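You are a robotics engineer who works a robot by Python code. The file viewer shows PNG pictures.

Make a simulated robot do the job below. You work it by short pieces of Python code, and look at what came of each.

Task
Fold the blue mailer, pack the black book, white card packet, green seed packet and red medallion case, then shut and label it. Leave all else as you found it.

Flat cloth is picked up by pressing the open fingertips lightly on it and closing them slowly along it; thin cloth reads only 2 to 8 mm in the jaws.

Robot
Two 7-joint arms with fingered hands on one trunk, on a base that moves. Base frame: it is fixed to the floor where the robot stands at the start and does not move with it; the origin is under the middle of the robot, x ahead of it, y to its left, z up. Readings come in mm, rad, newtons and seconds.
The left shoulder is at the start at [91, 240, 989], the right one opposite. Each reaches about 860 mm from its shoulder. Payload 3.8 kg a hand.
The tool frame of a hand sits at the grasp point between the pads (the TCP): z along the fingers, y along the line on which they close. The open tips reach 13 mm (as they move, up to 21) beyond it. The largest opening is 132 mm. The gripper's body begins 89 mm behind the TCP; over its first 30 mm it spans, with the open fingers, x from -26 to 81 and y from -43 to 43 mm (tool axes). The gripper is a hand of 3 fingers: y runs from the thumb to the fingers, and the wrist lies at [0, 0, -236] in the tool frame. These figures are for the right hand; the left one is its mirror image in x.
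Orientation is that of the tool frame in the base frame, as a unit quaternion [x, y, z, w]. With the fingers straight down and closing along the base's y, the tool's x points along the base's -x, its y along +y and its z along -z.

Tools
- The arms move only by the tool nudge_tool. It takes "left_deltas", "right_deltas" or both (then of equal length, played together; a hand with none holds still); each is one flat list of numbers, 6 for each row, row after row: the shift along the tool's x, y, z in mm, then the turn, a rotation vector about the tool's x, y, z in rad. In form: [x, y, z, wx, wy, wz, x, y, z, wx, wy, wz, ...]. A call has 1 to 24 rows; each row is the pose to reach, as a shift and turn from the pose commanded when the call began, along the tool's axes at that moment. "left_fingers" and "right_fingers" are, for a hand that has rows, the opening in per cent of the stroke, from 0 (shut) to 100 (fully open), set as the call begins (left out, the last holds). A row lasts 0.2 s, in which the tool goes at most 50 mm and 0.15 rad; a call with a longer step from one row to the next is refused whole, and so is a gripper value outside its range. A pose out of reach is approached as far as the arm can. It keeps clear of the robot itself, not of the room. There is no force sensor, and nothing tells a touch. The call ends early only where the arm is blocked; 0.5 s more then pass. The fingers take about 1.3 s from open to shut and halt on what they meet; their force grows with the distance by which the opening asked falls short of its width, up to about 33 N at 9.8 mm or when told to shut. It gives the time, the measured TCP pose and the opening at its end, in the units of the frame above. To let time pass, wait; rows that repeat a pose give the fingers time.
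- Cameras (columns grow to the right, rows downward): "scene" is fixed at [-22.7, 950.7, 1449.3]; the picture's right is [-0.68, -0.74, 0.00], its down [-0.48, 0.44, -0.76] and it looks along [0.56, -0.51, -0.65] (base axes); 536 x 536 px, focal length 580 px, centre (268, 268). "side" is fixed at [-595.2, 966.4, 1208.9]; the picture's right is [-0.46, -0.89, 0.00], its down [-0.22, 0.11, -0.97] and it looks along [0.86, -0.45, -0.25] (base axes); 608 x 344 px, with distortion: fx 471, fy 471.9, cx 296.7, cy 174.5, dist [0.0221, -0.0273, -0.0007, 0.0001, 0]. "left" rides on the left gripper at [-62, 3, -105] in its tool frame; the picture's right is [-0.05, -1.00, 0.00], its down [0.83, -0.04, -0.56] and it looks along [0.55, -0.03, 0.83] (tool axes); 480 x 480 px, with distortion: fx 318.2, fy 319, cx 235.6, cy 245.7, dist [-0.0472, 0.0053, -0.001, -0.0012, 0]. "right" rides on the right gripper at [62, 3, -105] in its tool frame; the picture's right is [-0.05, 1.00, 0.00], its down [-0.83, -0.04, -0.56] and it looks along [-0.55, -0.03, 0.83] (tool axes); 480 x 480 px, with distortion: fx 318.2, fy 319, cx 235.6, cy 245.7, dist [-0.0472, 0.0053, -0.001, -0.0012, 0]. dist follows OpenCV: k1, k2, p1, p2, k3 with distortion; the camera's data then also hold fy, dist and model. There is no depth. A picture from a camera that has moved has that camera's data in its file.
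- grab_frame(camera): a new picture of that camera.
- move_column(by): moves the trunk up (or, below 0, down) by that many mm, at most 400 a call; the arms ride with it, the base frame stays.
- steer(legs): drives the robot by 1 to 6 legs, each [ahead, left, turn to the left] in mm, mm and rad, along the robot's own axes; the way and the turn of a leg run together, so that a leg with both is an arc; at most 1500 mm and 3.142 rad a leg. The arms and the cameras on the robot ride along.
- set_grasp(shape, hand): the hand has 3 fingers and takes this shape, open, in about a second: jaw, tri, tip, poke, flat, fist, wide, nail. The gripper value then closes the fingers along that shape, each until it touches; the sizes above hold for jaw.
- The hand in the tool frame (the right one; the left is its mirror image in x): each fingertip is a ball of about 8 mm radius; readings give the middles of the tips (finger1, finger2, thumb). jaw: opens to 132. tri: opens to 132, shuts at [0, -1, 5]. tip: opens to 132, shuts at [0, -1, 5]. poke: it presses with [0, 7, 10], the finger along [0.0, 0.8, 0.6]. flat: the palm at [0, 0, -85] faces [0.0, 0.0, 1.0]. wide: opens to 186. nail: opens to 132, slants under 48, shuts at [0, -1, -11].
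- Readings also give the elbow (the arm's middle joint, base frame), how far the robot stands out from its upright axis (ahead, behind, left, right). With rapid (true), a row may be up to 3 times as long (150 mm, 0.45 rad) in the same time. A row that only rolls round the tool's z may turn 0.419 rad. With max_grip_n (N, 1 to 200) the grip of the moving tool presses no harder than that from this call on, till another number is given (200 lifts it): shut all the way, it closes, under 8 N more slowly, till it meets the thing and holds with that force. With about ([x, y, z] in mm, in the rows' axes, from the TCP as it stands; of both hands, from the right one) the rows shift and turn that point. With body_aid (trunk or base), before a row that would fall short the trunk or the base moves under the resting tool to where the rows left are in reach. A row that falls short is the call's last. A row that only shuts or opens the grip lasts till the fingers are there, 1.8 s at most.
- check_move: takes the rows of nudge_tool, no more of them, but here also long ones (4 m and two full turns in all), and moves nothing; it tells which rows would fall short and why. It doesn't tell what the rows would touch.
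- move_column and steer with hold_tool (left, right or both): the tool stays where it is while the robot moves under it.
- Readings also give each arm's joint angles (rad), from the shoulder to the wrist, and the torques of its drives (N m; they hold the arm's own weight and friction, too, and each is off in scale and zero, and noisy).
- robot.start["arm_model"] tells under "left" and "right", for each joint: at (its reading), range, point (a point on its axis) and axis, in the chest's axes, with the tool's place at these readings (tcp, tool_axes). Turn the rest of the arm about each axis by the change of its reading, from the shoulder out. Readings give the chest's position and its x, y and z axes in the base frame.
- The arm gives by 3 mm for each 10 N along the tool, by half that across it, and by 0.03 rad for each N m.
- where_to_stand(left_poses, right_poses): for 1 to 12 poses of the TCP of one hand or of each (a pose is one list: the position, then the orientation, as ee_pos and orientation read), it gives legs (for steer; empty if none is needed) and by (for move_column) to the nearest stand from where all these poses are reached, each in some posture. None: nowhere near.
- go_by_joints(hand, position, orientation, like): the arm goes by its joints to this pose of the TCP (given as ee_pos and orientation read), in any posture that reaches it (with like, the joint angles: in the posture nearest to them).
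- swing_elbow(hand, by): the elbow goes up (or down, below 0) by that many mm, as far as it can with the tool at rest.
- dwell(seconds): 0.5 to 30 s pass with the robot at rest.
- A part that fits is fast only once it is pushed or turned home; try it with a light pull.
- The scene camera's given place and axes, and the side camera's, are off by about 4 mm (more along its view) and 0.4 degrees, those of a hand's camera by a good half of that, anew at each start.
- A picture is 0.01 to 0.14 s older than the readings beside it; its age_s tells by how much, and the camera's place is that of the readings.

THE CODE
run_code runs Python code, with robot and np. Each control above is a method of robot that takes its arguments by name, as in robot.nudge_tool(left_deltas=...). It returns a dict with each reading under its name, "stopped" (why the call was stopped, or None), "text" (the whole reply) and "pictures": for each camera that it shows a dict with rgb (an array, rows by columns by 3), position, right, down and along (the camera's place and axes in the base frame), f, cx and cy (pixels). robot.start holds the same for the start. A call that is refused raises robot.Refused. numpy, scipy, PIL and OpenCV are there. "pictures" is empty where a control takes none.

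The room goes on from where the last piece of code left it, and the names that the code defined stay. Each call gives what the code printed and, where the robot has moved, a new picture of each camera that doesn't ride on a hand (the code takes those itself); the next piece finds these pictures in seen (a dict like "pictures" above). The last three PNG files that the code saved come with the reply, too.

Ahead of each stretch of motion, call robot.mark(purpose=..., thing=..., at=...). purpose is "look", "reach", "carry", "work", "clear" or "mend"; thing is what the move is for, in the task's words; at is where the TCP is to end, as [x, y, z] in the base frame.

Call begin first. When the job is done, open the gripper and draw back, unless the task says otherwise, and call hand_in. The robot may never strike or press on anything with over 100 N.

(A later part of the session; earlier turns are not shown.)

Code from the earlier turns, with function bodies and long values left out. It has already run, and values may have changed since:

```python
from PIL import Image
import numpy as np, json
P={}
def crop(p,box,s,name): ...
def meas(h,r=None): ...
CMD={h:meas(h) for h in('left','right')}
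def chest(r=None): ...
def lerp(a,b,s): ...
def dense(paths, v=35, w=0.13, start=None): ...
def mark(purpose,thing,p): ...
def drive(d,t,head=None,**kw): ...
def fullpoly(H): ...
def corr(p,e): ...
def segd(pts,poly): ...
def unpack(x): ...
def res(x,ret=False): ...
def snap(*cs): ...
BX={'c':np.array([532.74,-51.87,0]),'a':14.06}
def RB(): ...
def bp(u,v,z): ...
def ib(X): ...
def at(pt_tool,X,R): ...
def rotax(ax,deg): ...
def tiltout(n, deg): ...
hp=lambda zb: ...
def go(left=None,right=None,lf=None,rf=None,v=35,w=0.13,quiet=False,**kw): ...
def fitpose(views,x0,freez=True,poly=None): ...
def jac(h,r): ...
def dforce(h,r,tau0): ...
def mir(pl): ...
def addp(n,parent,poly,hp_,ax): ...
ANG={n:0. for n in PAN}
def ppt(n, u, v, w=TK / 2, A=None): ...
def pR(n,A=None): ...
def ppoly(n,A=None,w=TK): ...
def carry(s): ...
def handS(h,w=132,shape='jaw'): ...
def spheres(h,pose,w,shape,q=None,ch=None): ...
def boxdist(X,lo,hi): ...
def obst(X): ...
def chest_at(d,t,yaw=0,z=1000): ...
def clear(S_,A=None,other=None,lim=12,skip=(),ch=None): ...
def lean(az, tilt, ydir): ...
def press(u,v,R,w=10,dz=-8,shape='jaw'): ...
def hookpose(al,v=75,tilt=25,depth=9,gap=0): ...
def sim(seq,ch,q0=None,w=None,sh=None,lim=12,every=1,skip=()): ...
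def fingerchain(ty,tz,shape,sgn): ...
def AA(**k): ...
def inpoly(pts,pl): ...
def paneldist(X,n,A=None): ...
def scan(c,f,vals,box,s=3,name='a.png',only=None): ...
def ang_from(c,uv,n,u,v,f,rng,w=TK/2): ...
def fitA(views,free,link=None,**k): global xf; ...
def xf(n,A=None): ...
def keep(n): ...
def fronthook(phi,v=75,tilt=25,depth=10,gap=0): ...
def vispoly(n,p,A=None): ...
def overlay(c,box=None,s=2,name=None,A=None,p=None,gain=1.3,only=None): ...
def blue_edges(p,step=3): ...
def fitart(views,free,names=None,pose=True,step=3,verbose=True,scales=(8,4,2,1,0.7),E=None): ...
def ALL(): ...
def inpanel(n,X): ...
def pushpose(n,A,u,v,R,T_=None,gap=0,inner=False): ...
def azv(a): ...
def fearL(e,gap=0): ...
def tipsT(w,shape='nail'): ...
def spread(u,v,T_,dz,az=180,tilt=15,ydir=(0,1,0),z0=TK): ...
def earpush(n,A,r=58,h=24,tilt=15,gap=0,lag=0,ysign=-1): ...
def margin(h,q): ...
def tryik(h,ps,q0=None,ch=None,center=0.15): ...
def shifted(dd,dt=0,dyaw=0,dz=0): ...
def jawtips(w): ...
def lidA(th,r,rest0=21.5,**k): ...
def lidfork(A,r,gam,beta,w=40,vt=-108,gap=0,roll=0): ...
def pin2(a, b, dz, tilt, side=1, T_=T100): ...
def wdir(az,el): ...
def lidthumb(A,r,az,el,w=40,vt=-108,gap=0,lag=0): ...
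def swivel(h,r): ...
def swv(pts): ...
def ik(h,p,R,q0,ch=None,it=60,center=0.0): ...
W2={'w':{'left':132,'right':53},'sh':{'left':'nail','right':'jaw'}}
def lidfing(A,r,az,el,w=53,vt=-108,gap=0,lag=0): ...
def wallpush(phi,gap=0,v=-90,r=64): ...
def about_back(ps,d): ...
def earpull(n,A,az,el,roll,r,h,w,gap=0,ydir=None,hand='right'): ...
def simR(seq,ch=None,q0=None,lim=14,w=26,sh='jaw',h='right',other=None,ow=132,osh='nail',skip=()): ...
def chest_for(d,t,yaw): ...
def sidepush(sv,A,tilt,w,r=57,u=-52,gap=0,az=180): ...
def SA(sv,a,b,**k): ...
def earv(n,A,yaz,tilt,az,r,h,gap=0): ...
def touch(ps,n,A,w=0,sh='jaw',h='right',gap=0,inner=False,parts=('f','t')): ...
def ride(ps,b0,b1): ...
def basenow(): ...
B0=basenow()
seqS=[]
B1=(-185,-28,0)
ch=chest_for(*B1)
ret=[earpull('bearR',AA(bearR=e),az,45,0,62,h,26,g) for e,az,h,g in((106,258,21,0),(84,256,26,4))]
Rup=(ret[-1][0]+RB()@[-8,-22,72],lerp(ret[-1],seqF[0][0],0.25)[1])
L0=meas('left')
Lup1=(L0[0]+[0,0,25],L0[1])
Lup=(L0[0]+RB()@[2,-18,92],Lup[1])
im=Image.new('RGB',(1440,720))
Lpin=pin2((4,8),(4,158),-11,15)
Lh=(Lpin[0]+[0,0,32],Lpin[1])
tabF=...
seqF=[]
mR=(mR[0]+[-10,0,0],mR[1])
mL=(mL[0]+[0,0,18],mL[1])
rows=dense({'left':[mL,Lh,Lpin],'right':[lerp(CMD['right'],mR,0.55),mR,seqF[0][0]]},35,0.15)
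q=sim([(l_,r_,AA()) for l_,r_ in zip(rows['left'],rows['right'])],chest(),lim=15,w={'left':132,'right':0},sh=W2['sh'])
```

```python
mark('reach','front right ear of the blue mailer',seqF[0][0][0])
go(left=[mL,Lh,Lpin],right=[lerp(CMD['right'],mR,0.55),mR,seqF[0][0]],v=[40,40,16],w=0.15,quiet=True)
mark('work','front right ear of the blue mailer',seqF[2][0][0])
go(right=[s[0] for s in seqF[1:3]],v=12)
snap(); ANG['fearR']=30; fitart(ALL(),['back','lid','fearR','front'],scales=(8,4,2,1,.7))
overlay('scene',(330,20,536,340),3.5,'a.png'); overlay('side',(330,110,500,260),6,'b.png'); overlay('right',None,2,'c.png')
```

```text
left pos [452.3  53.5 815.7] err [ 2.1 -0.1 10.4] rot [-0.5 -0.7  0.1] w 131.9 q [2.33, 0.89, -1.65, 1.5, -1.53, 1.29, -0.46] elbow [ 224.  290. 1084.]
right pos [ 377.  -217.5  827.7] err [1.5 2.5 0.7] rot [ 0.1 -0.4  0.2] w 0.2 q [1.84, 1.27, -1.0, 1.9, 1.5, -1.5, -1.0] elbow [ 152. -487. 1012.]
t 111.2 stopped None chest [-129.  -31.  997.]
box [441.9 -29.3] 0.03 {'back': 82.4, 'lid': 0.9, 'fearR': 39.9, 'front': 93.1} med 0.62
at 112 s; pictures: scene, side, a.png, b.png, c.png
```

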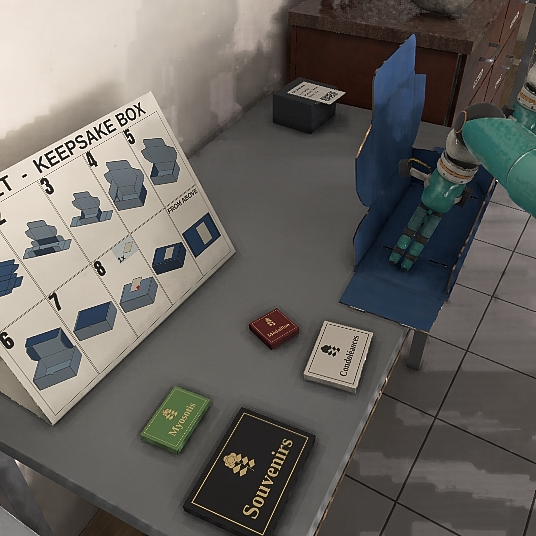

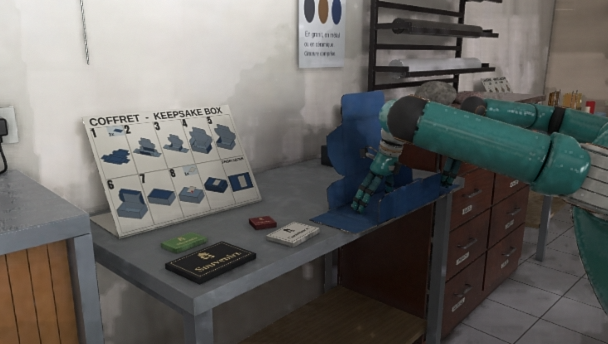

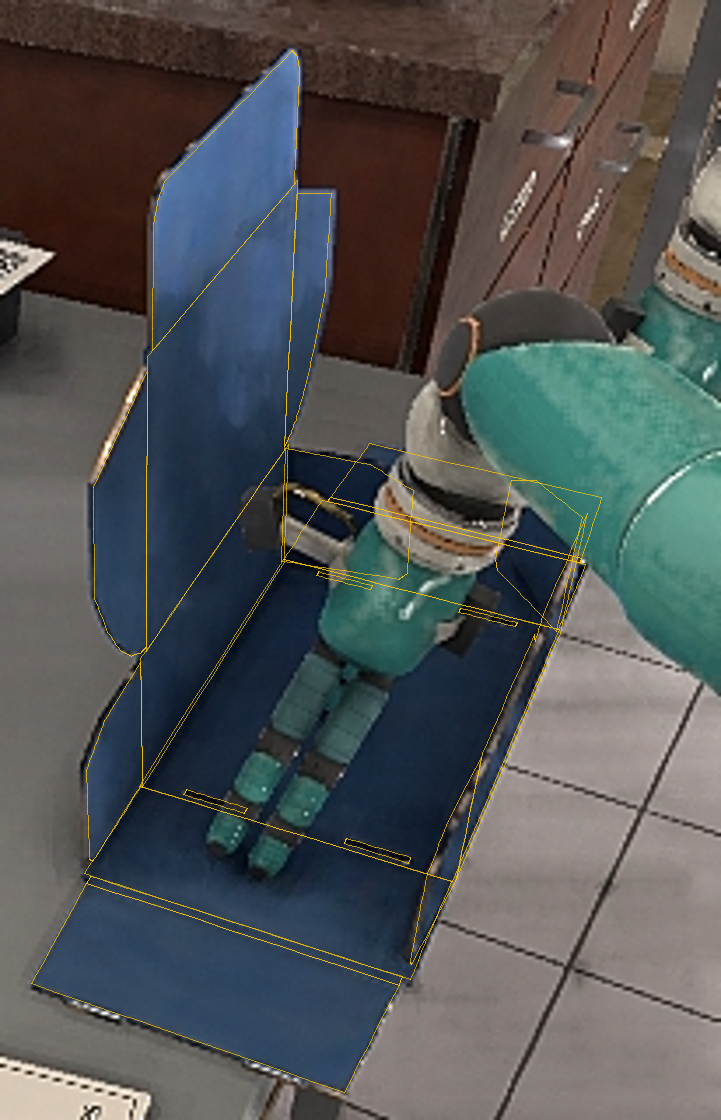

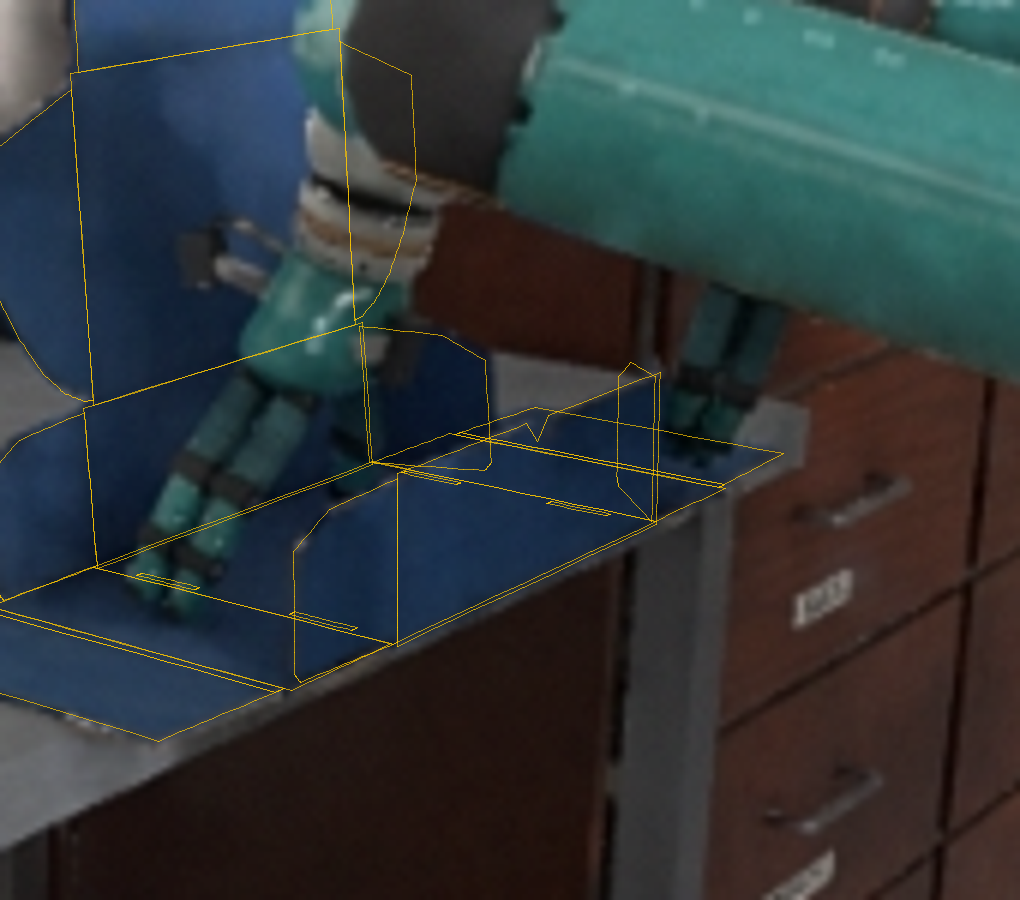

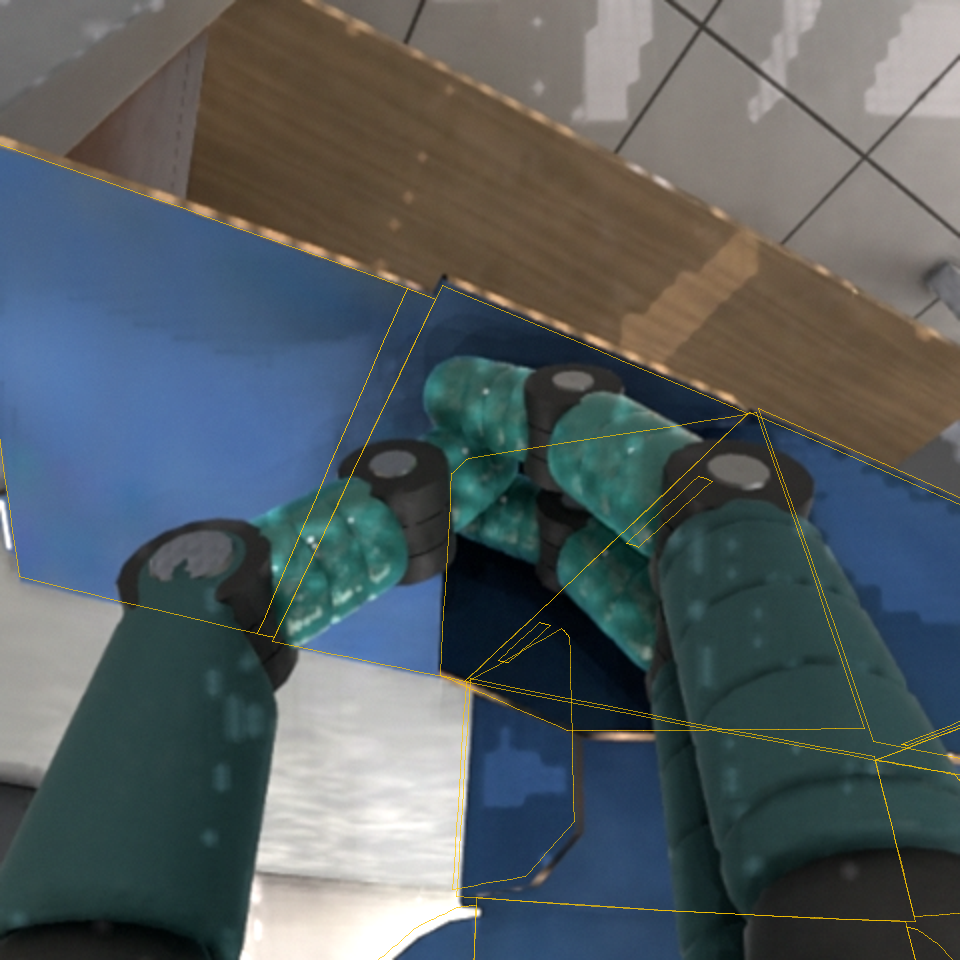

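```python
tabF=[(55,130,13,225,38,0,90),(90,136,12,250,50,0,89),(120,140,12,260,52,0,85)]
PF=[touch(earv('fearR',AA(front=fr,fearR=e),ya,tl,az,60,h,g),'fearR',AA(front=fr,fearR=e),gap=g) for e,ya,tl,az,h,g,fr in tabF]
mark('work','front right ear of the blue mailer',PF[-1][0])
go(right=PF,v=16)
snap(); ANG.update(fearR=124,front=86); fitart(ALL(),['back','lid','fearR','front','bearR'],scales=(8,4,2,1,.7))
overlay('scene',(330,20,536,340),3.5,'a.png'); overlay('side',(330,110,500,260),6,'b.png'); overlay('right',None,2,'c.png')
```

```text
left pos [451.9  53.4 816.8] err [ 1.8 -0.2 11.5] rot [-0.3 -0.7  0.1] w 131.9 q [2.33, 0.89, -1.65, 1.5, -1.53, 1.29, -0.45] elbow [ 222.  292. 1087.]
right pos [ 417.  -147.7  864. ] err [1.5 0.9 3.9] rot [ 0.2  0.  -0. ] w 0.2 q [1.99, 0.97, -0.99, 1.44, 1.66, -1.66, -1.52] elbow [ 212. -407. 1015.]
t 114.8 stopped None chest [-129.  -31.  997.]
box [440.3 -29.1] -0.38 {'back': 81.5, 'lid': 1.7, 'fearR': 136.7, 'front': 89.5, 'bearR': 93.0} med 0.63
at 116 s; pictures: scene, side, a.png, b.png, c.png
```

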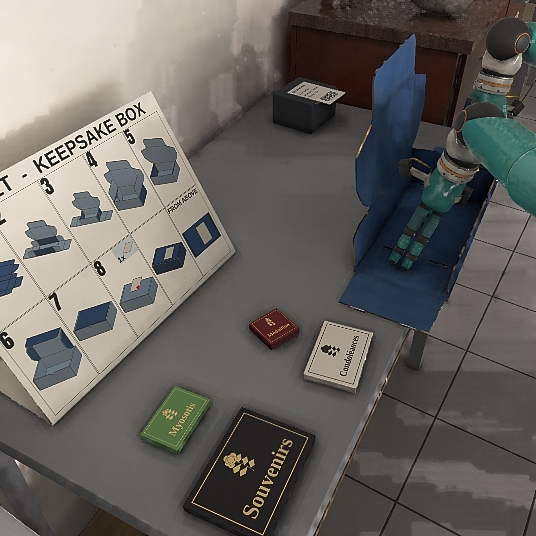

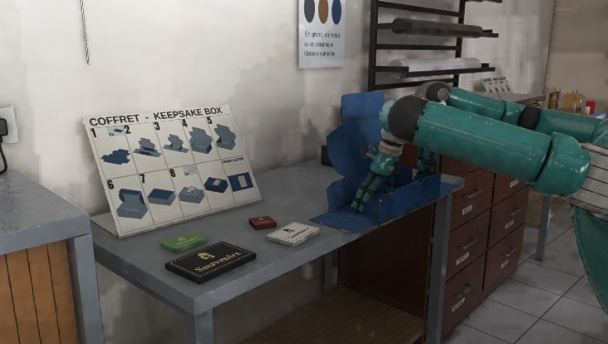

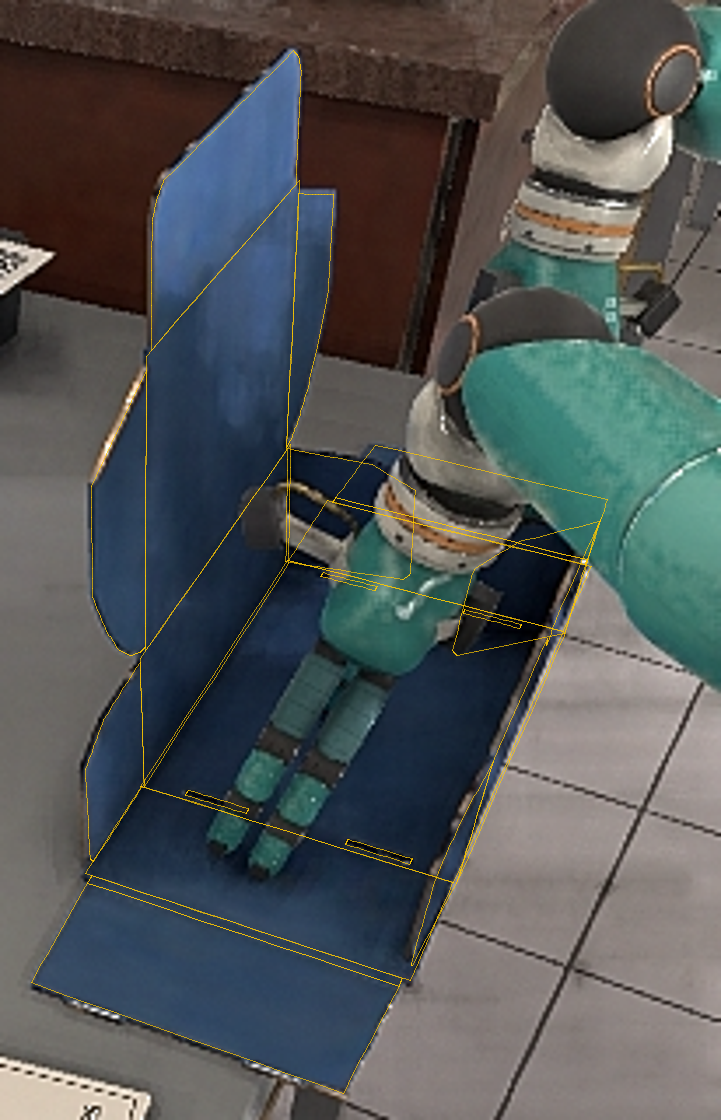

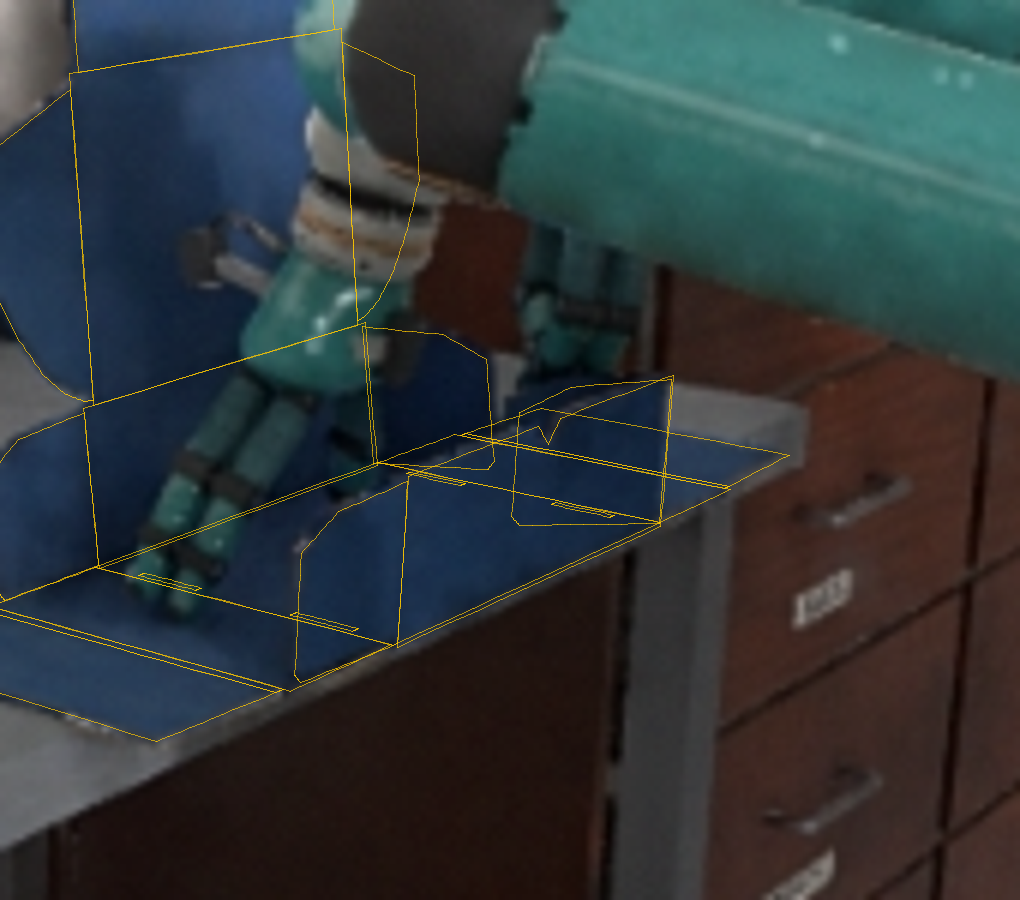

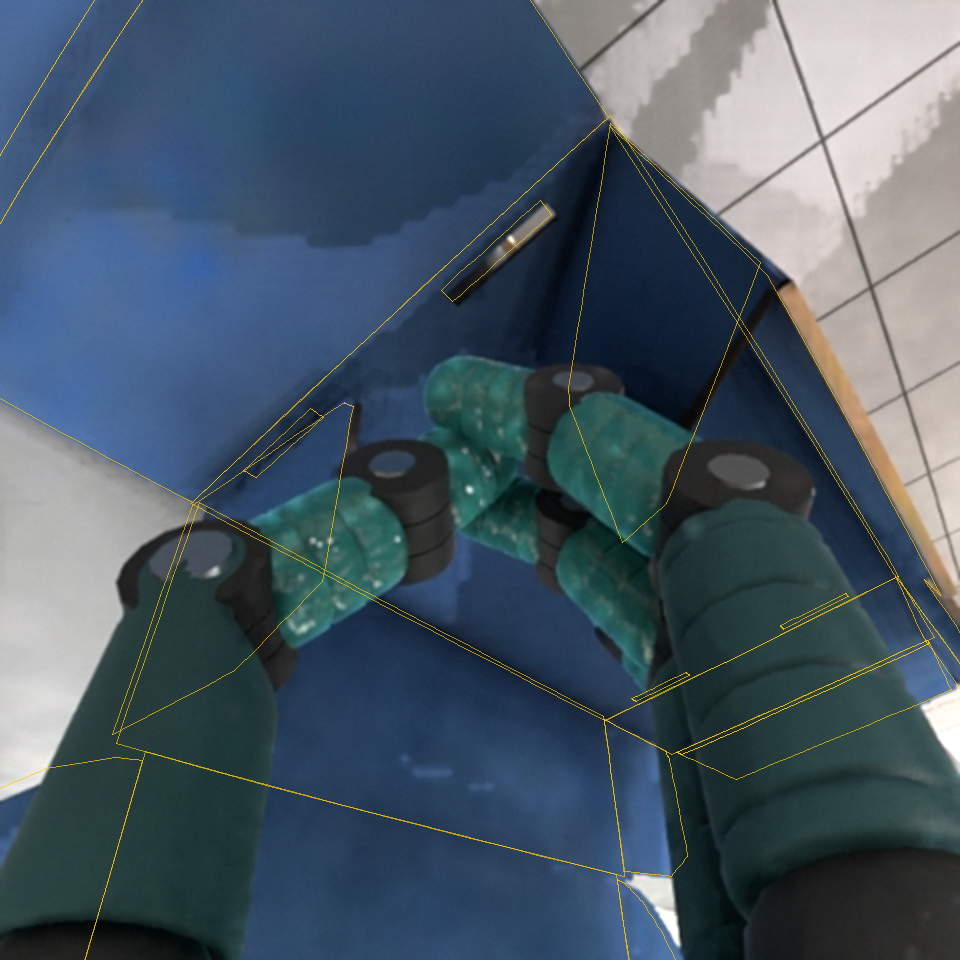

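```python
keep('fearR128'); BX['c']=np.array([441.2,-29.4,0]); BX['a']=-0.15; ANG.update(back=82,lid=1.5,front=90,bearR=92,fearR=88)
rel=[touch(earv('fearR',AA(fearR=e),ya,tl,az,60,h,g),'fearR',AA(fearR=e),gap=g) for e,ya,tl,az,h,g in((95,136,12,250,50,0),(74,128,14,235,48,3))]
S0=sidepush(-1,AA(),45,60,u=-93,gap=-9); S1=sidepush(-1,AA(),45,60,u=-56,gap=27)
mid=lerp(rel[-1],S0,0.6); mid=(mid[0]+[0,0,14],mid[1])
rows=dense({'right':[mid,S0,S1]},35,0.15,start={'right':rel[-1]})['right']
q=simR([(r_,AA(),60) for r_ in rows],lim=12)
mark('clear','front right ear of the blue mailer',rel[-1][0])
go(right=rel,v=20,quiet=True)
mark('reach','right side wall of the blue mailer',S0[0])
go(right=[mid,S0],rf=45,v=35,w=0.15)
snap(); fitart(ALL(),['back','lid','fearR','front','bearR'],scales=(8,4,2,1,.7))
overlay('scene',(330,20,536,340),3.5,'a.png'); overlay('side',(330,110,500,260),6,'b.png'); overlay('right',None,2,'c.png')
```

```text
0 ok m0.64 j6 q7 -1.2 elb [ 147. -489. 1038.] cab 175 []
1 ok m0.56 j4 q7 -1.0 elb [ 122. -514. 1031.] cab 165 []
2 ok m0.43 j4 q7 -0.9 elb [  96. -534. 1024.] cab 160 []
3 ok m0.31 j4 q7 -0.7 elb [  70. -551. 1014.] cab 161 []
4 ok m0.22 j4 q7 -0.6 elb [  47. -563. 1001.] cab 162 []
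5 ok m0.15 j4 q7 -0.5 elb [  25. -572.  986.] cab 161 ['f2-innerR 7']
6 ok m0.09 j4 q7 -0.3 elb [   3. -579.  970.] cab 163 ['f2-innerR 11']
7 ok m0.15 j4 q7 -0.3 elb [  15. -574.  960.] cab 146 ['f2-innerR 3']
8 ok m0.23 j4 q7 -0.4 elb [  27. -569.  951.] cab 131 ['f1-innerR 1', 'f2-table 7']
left pos [451.9  53.  817. ] err [ 1.7 -0.6 11.7] rot [-0.1 -0.6  0.1] w 131.5 q [2.34, 0.9, -1.65, 1.5, -1.53, 1.3, -0.46] elbow [ 221.  291. 1086.]
right pos [ 335.3 -328.5  798.2] err [-0.2  1.7  2.6] rot [ 0.2 -0.3 -0. ] w 59.2 q [1.4, 1.78, -0.96, 2.47, 0.74, -1.06, -0.14] elbow [  14. -573. 1037.]
t 119.0 stopped None chest [-129.  -31.  992.]
box [440.9 -28.4] -0.2 {'back': 81.9, 'lid': 1.5, 'fearR': 86.0, 'front': 92.7, 'bearR': 88.0} med 0.68
at 119 s; pictures: scene, side, a.png, b.png, c.png
```

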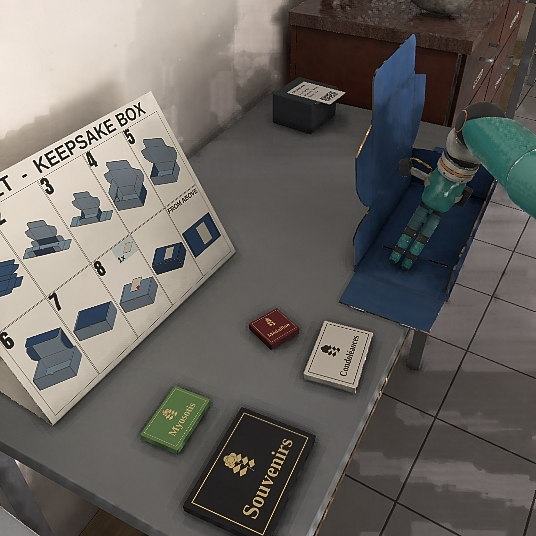

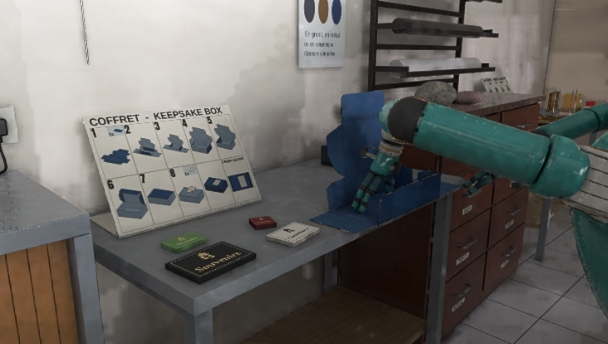

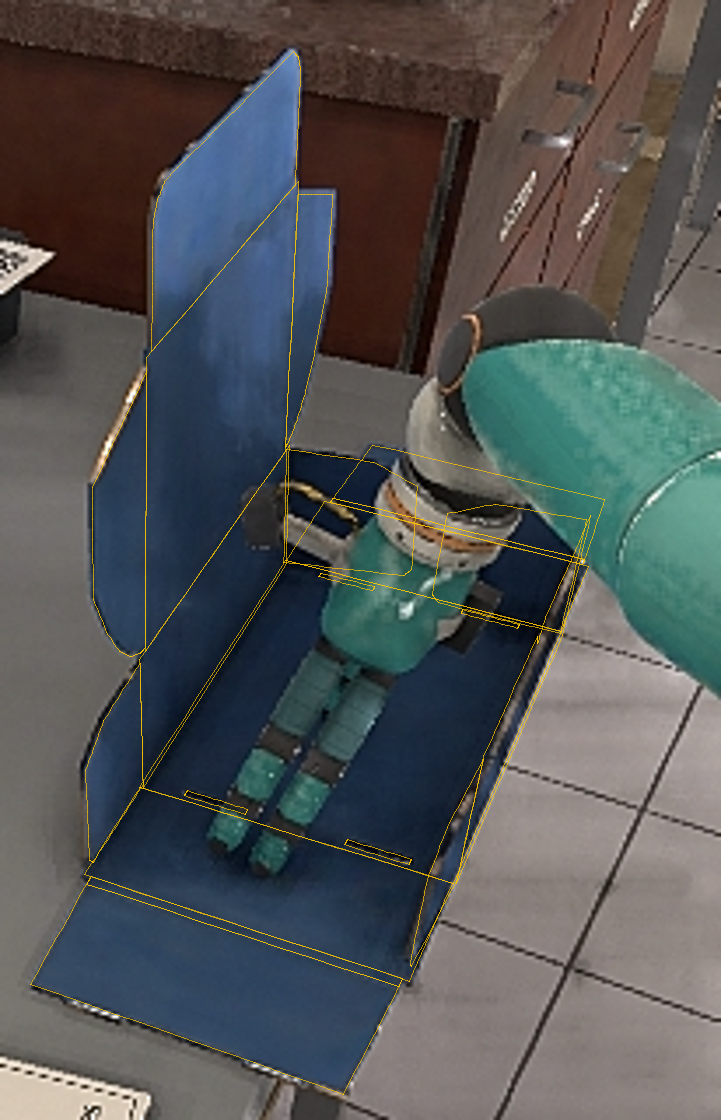

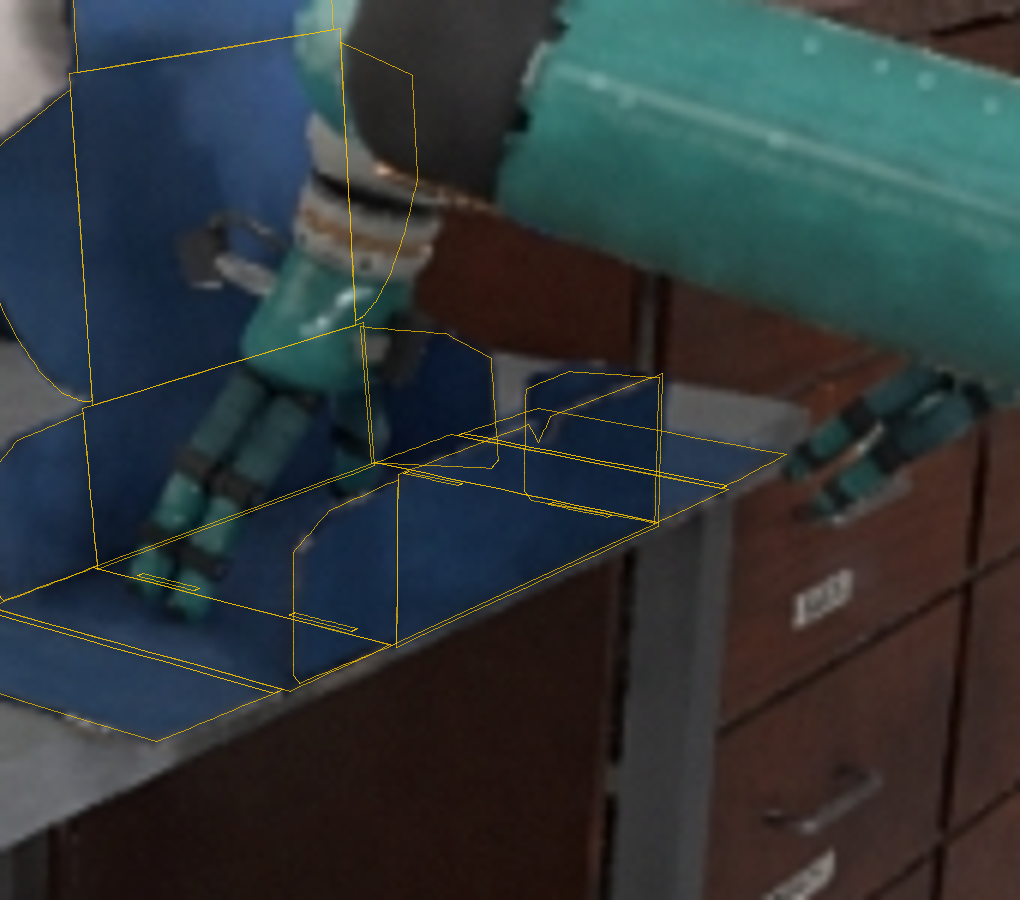

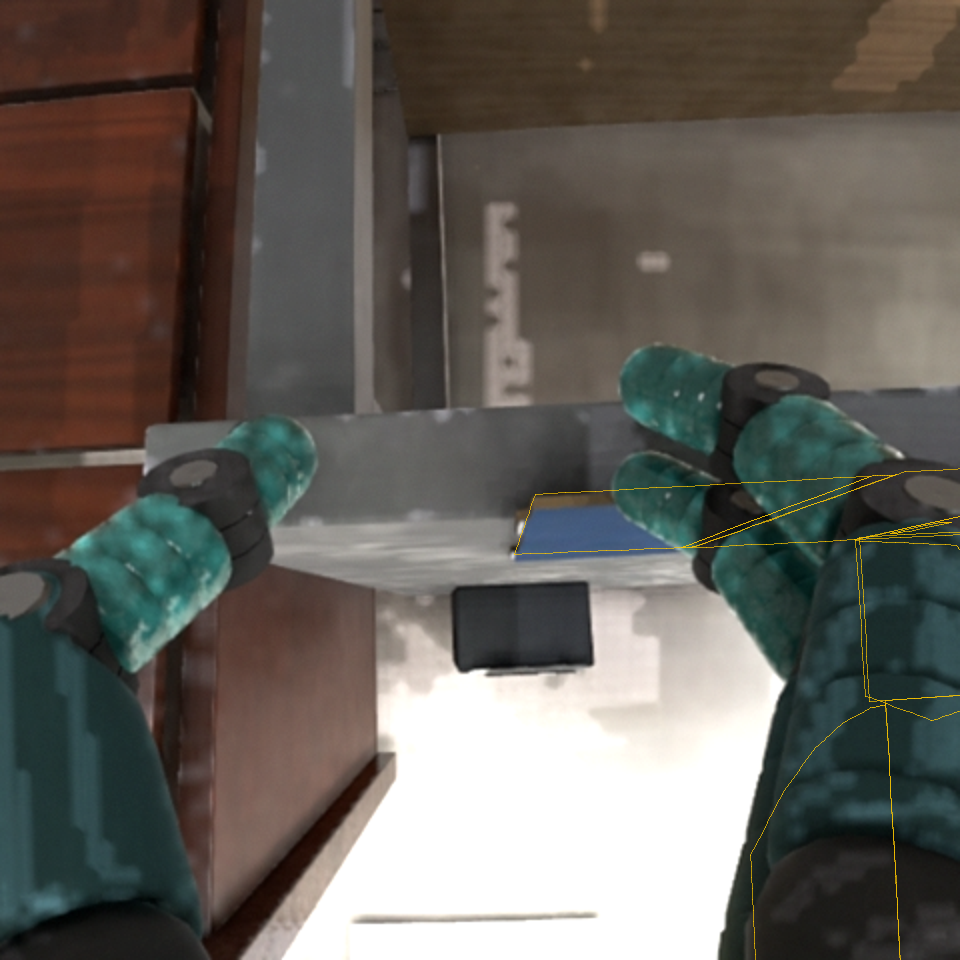

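```python
keep('preSR'); ANG.update(back=82,lid=1.5,front=91,bearR=90,fearR=87)
S1=sidepush(-1,AA(),45,60,u=-58,gap=28)
tabS=[(12,0,45,-57),(28,0,45,-54),(50,0,38,-48),(72,0,26,-35),(88,0,15,-15)]
PS=[touch(sidepush(-1,SA(-1,a,b),tl,60,u=u),'innerR',SA(-1,a,b),60,parts=('f',)) for a,b,tl,u in tabS]
q=simR([(p_,SA(-1,t[0],t[1]),60) for p_,t in zip(PS,tabS)],lim=15)
mark('work','right side wall of the blue mailer',PS[-1][0])
go(right=[S1]+PS,v=[22,20,22,24,24,18],w=0.13)
snap(); ANG.update(SA(-1,88,0)); fitart(ALL(),['back','lid','sideR','spineR','front'],scales=(8,4,2,1,.7))
overlay('scene',(330,20,536,340),3.5,'a.png'); overlay('side',(330,80,500,260),5,'b.png'); overlay('right',None,2,'c.png')
```

```text
0 ok m0.20 j4 q7 -0.4 elb [  25. -572.  967.] cab 130 ['f1-innerR 0', 'f2-table 9']
1 ok m0.20 j4 q7 -0.4 elb [  29. -571.  988.] cab 129 ['f1-innerR 0']
2 ok m0.30 j4 q7 -0.5 elb [  56. -557. 1027.] cab 132 ['f0-innerR 0']
3 ok m0.49 j6 q7 -0.5 elb [ 120. -506. 1072.] cab 159 ['f1-innerR 0']
4 ok m0.34 j6 q7 -0.6 elb [ 171. -442. 1091.] cab 184 ['f1-innerR 0']
left pos [451.9  53.1 816. ] err [ 1.8 -0.5 10.7] rot [-0.  -0.7  0.4] w 132.0 q [2.33, 0.89, -1.65, 1.49, -1.53, 1.3, -0.45] elbow [ 219.  291. 1087.]
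right pos [ 411.9 -214.4  943.7] err [-0.5  2.1  1.4] rot [ 0.3 -0.2  0.3] w 59.2 q [2.08, 1.11, -0.92, 1.63, 1.5, -1.83, -0.61] elbow [ 187. -436. 1050.]
t 122.8 stopped None chest [-129.  -30.  995.]
box [441.1 -28.7] -0.06 {'back': 81.7, 'lid': 1.6, 'sideR': 80.4, 'spineR': 17.8, 'front': 93.0} med 0.65
at 123 s; pictures: scene, side, a.png, b.png, c.png
```

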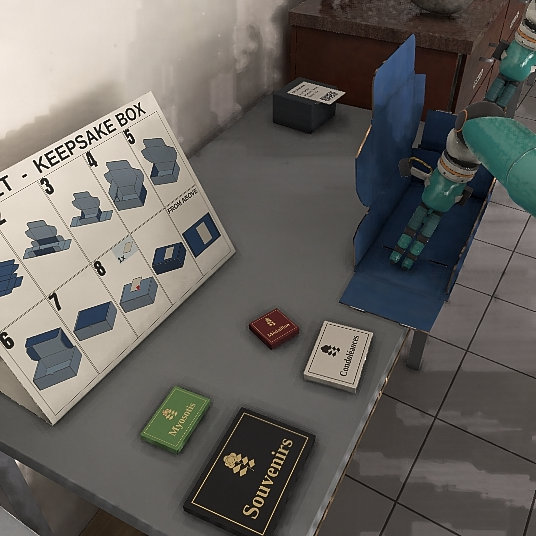

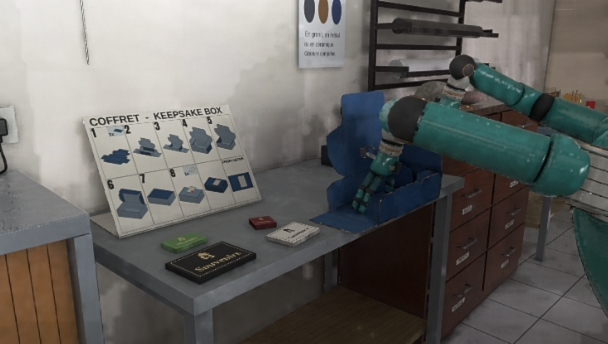

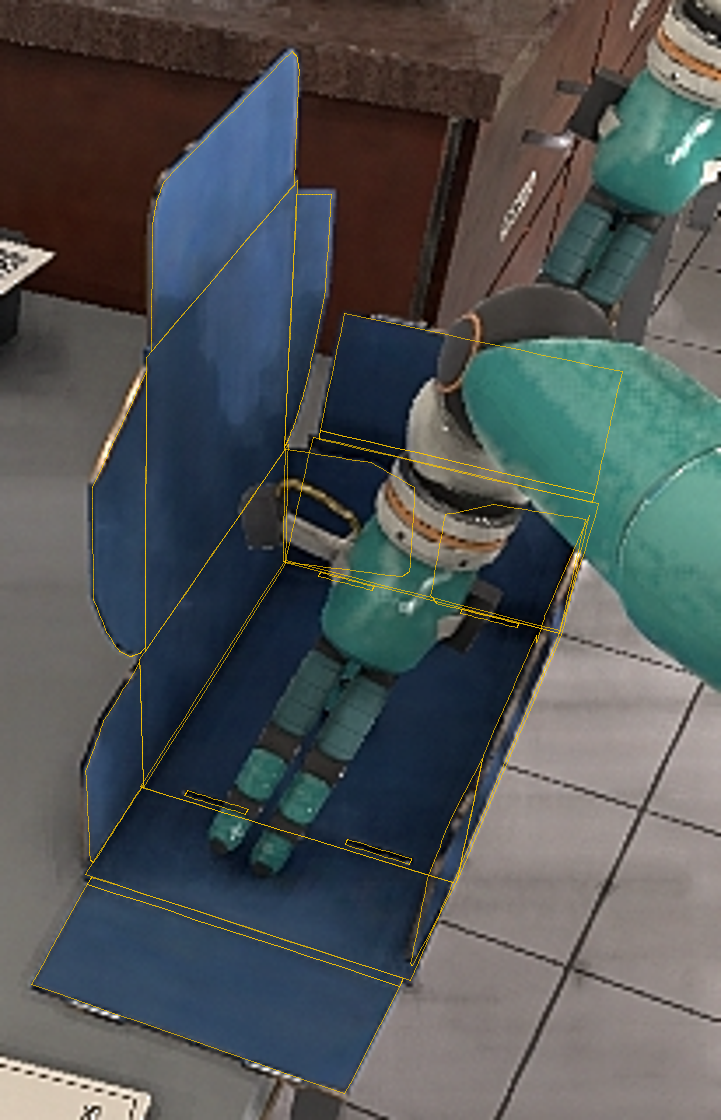

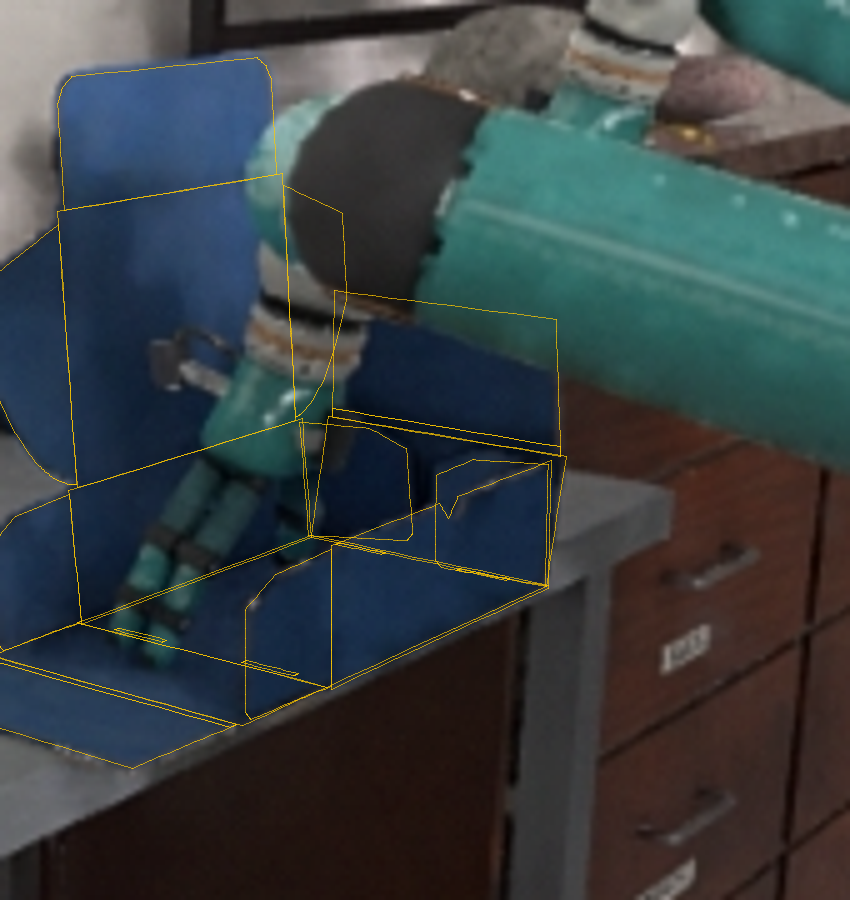

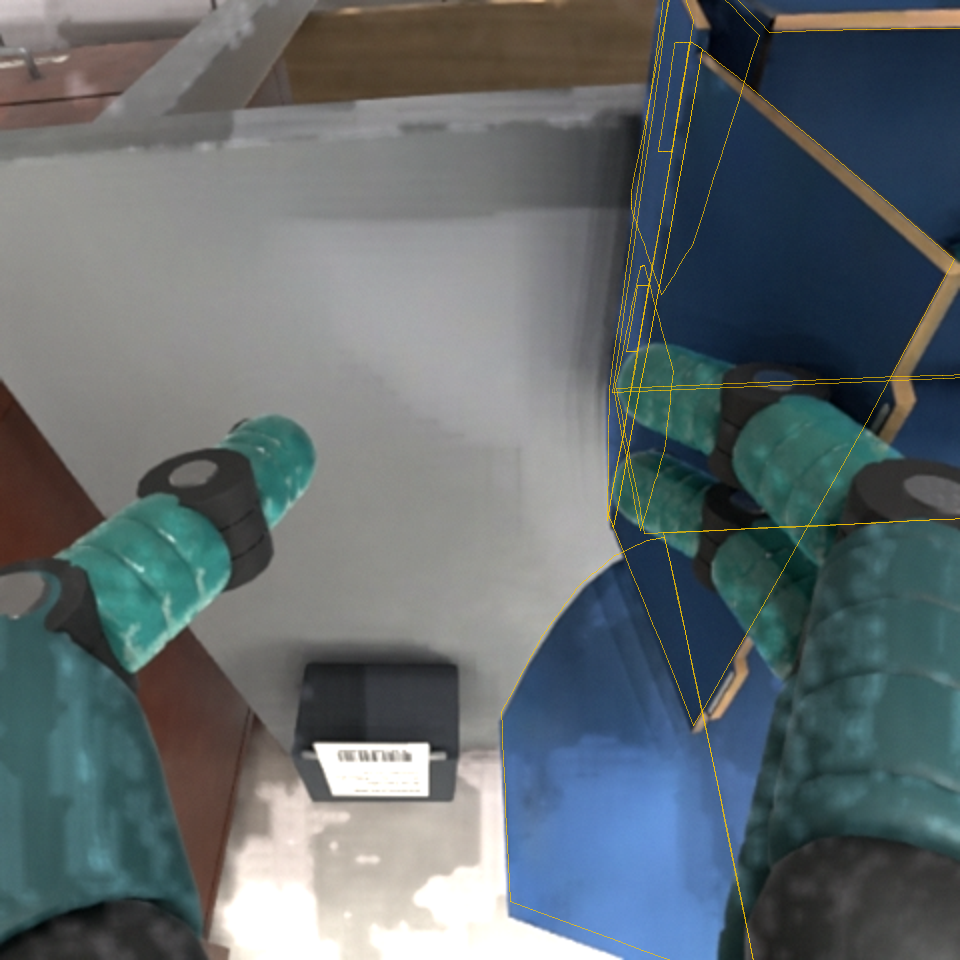

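```python
keep('SR80'); ANG.update(front=91)
tabS=[(90,25,11,-14),(90,50,8,-13),(90,72,6,-12),(90,92,5,-12),(90,112,5,-12)]
PS=[touch(sidepush(-1,SA(-1,a,b),tl,60,u=u,r=56),'innerR',SA(-1,a,b),60,parts=('f',)) for a,b,tl,u in tabS]
for p_ in PS: print(ib(jawtips(60)@p_[1].T+p_[0]).round().tolist())
q=simR([(p_,SA(-1,t[0],t[1]),60) for p_,t in zip(PS,tabS)],lim=15)
```

```text
[[-14.0, -107.0, 140.0], [10.0, -107.0, 144.0], [-2.0, -184.0, 143.0]]
[[-13.0, -83.0, 128.0], [11.0, -83.0, 131.0], [-1.0, -160.0, 130.0]]
[[-12.0, -69.0, 110.0], [12.0, -69.0, 113.0], [-0.0, -146.0, 112.0]]
[[-12.0, -62.0, 90.0], [12.0, -62.0, 92.0], [-0.0, -139.0, 92.0]]
[[-12.0, -62.0, 70.0], [12.0, -62.0, 72.0], [-0.0, -139.0, 72.0]]
0 ok m0.29 j6 q7 -0.7 elb [ 201. -387. 1096.] cab 213 ['f2-innerR 0']
1 ok m0.28 j6 q7 -0.7 elb [ 212. -364. 1090.] cab 235 ['f2-innerR 0']
2 ok m0.28 j6 q7 -0.7 elb [ 219. -349. 1081.] cab 237 ['f2-innerR 0']
3 ok m0.30 j6 q7 -0.7 elb [ 223. -345. 1070.] cab 233 ['t2-sideR 11', 't2-spineR 11', 'f2-innerR 0']
4 ok m0.33 j6 q7 -0.6 elb [ 224. -349. 1059.] cab 227 ['t2-bearR 15', 't2-fearR 11', 't2-sideR 7', 't2-spineR 8', 'f2-innerR 0']
at 123 s; pictures: none, as the robot has not moved
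```

```python
mark('work','right side wall of the blue mailer',PS[-1][0])
go(right=PS,v=18,w=0.13)
snap(); ANG.update(SA(-1,88,112)); fitart(ALL(),['back','lid','sideR','spineR','innerR','front'],scales=(8,4,2,1,.7))
overlay('scene',(330,20,536,340),3.5,'a.png'); crop(P['right'],(0,0,480,480),2,'b.png'); overlay('right',None,2,'c.png')
```

```text
left pos [451.9  53.1 815.9] err [ 1.8 -0.5 10.6] rot [-0.4 -0.7  0.2] w 132.0 q [2.34, 0.9, -1.65, 1.5, -1.53, 1.3, -0.45] elbow [ 220.  294. 1084.]
right pos [ 437.8 -129.5  879.1] err [-2.7 -0.6  3.6] rot [ 0.2 -0.  -0. ] w 60.8 q [2.14, 0.82, -1.09, 1.28, 1.53, -1.78, -0.63] elbow [ 232. -345. 1033.]
t 125.5 stopped None chest [-128.  -30.  993.]
box [441.3 -28.4] 0.05 {'back': 84.0, 'lid': 1.6, 'sideR': 87.6, 'spineR': 63.0, 'innerR': 42.7, 'front': 92.9} med 0.49
at 125 s; pictures: scene, side, a.png, b.png, c.png
```

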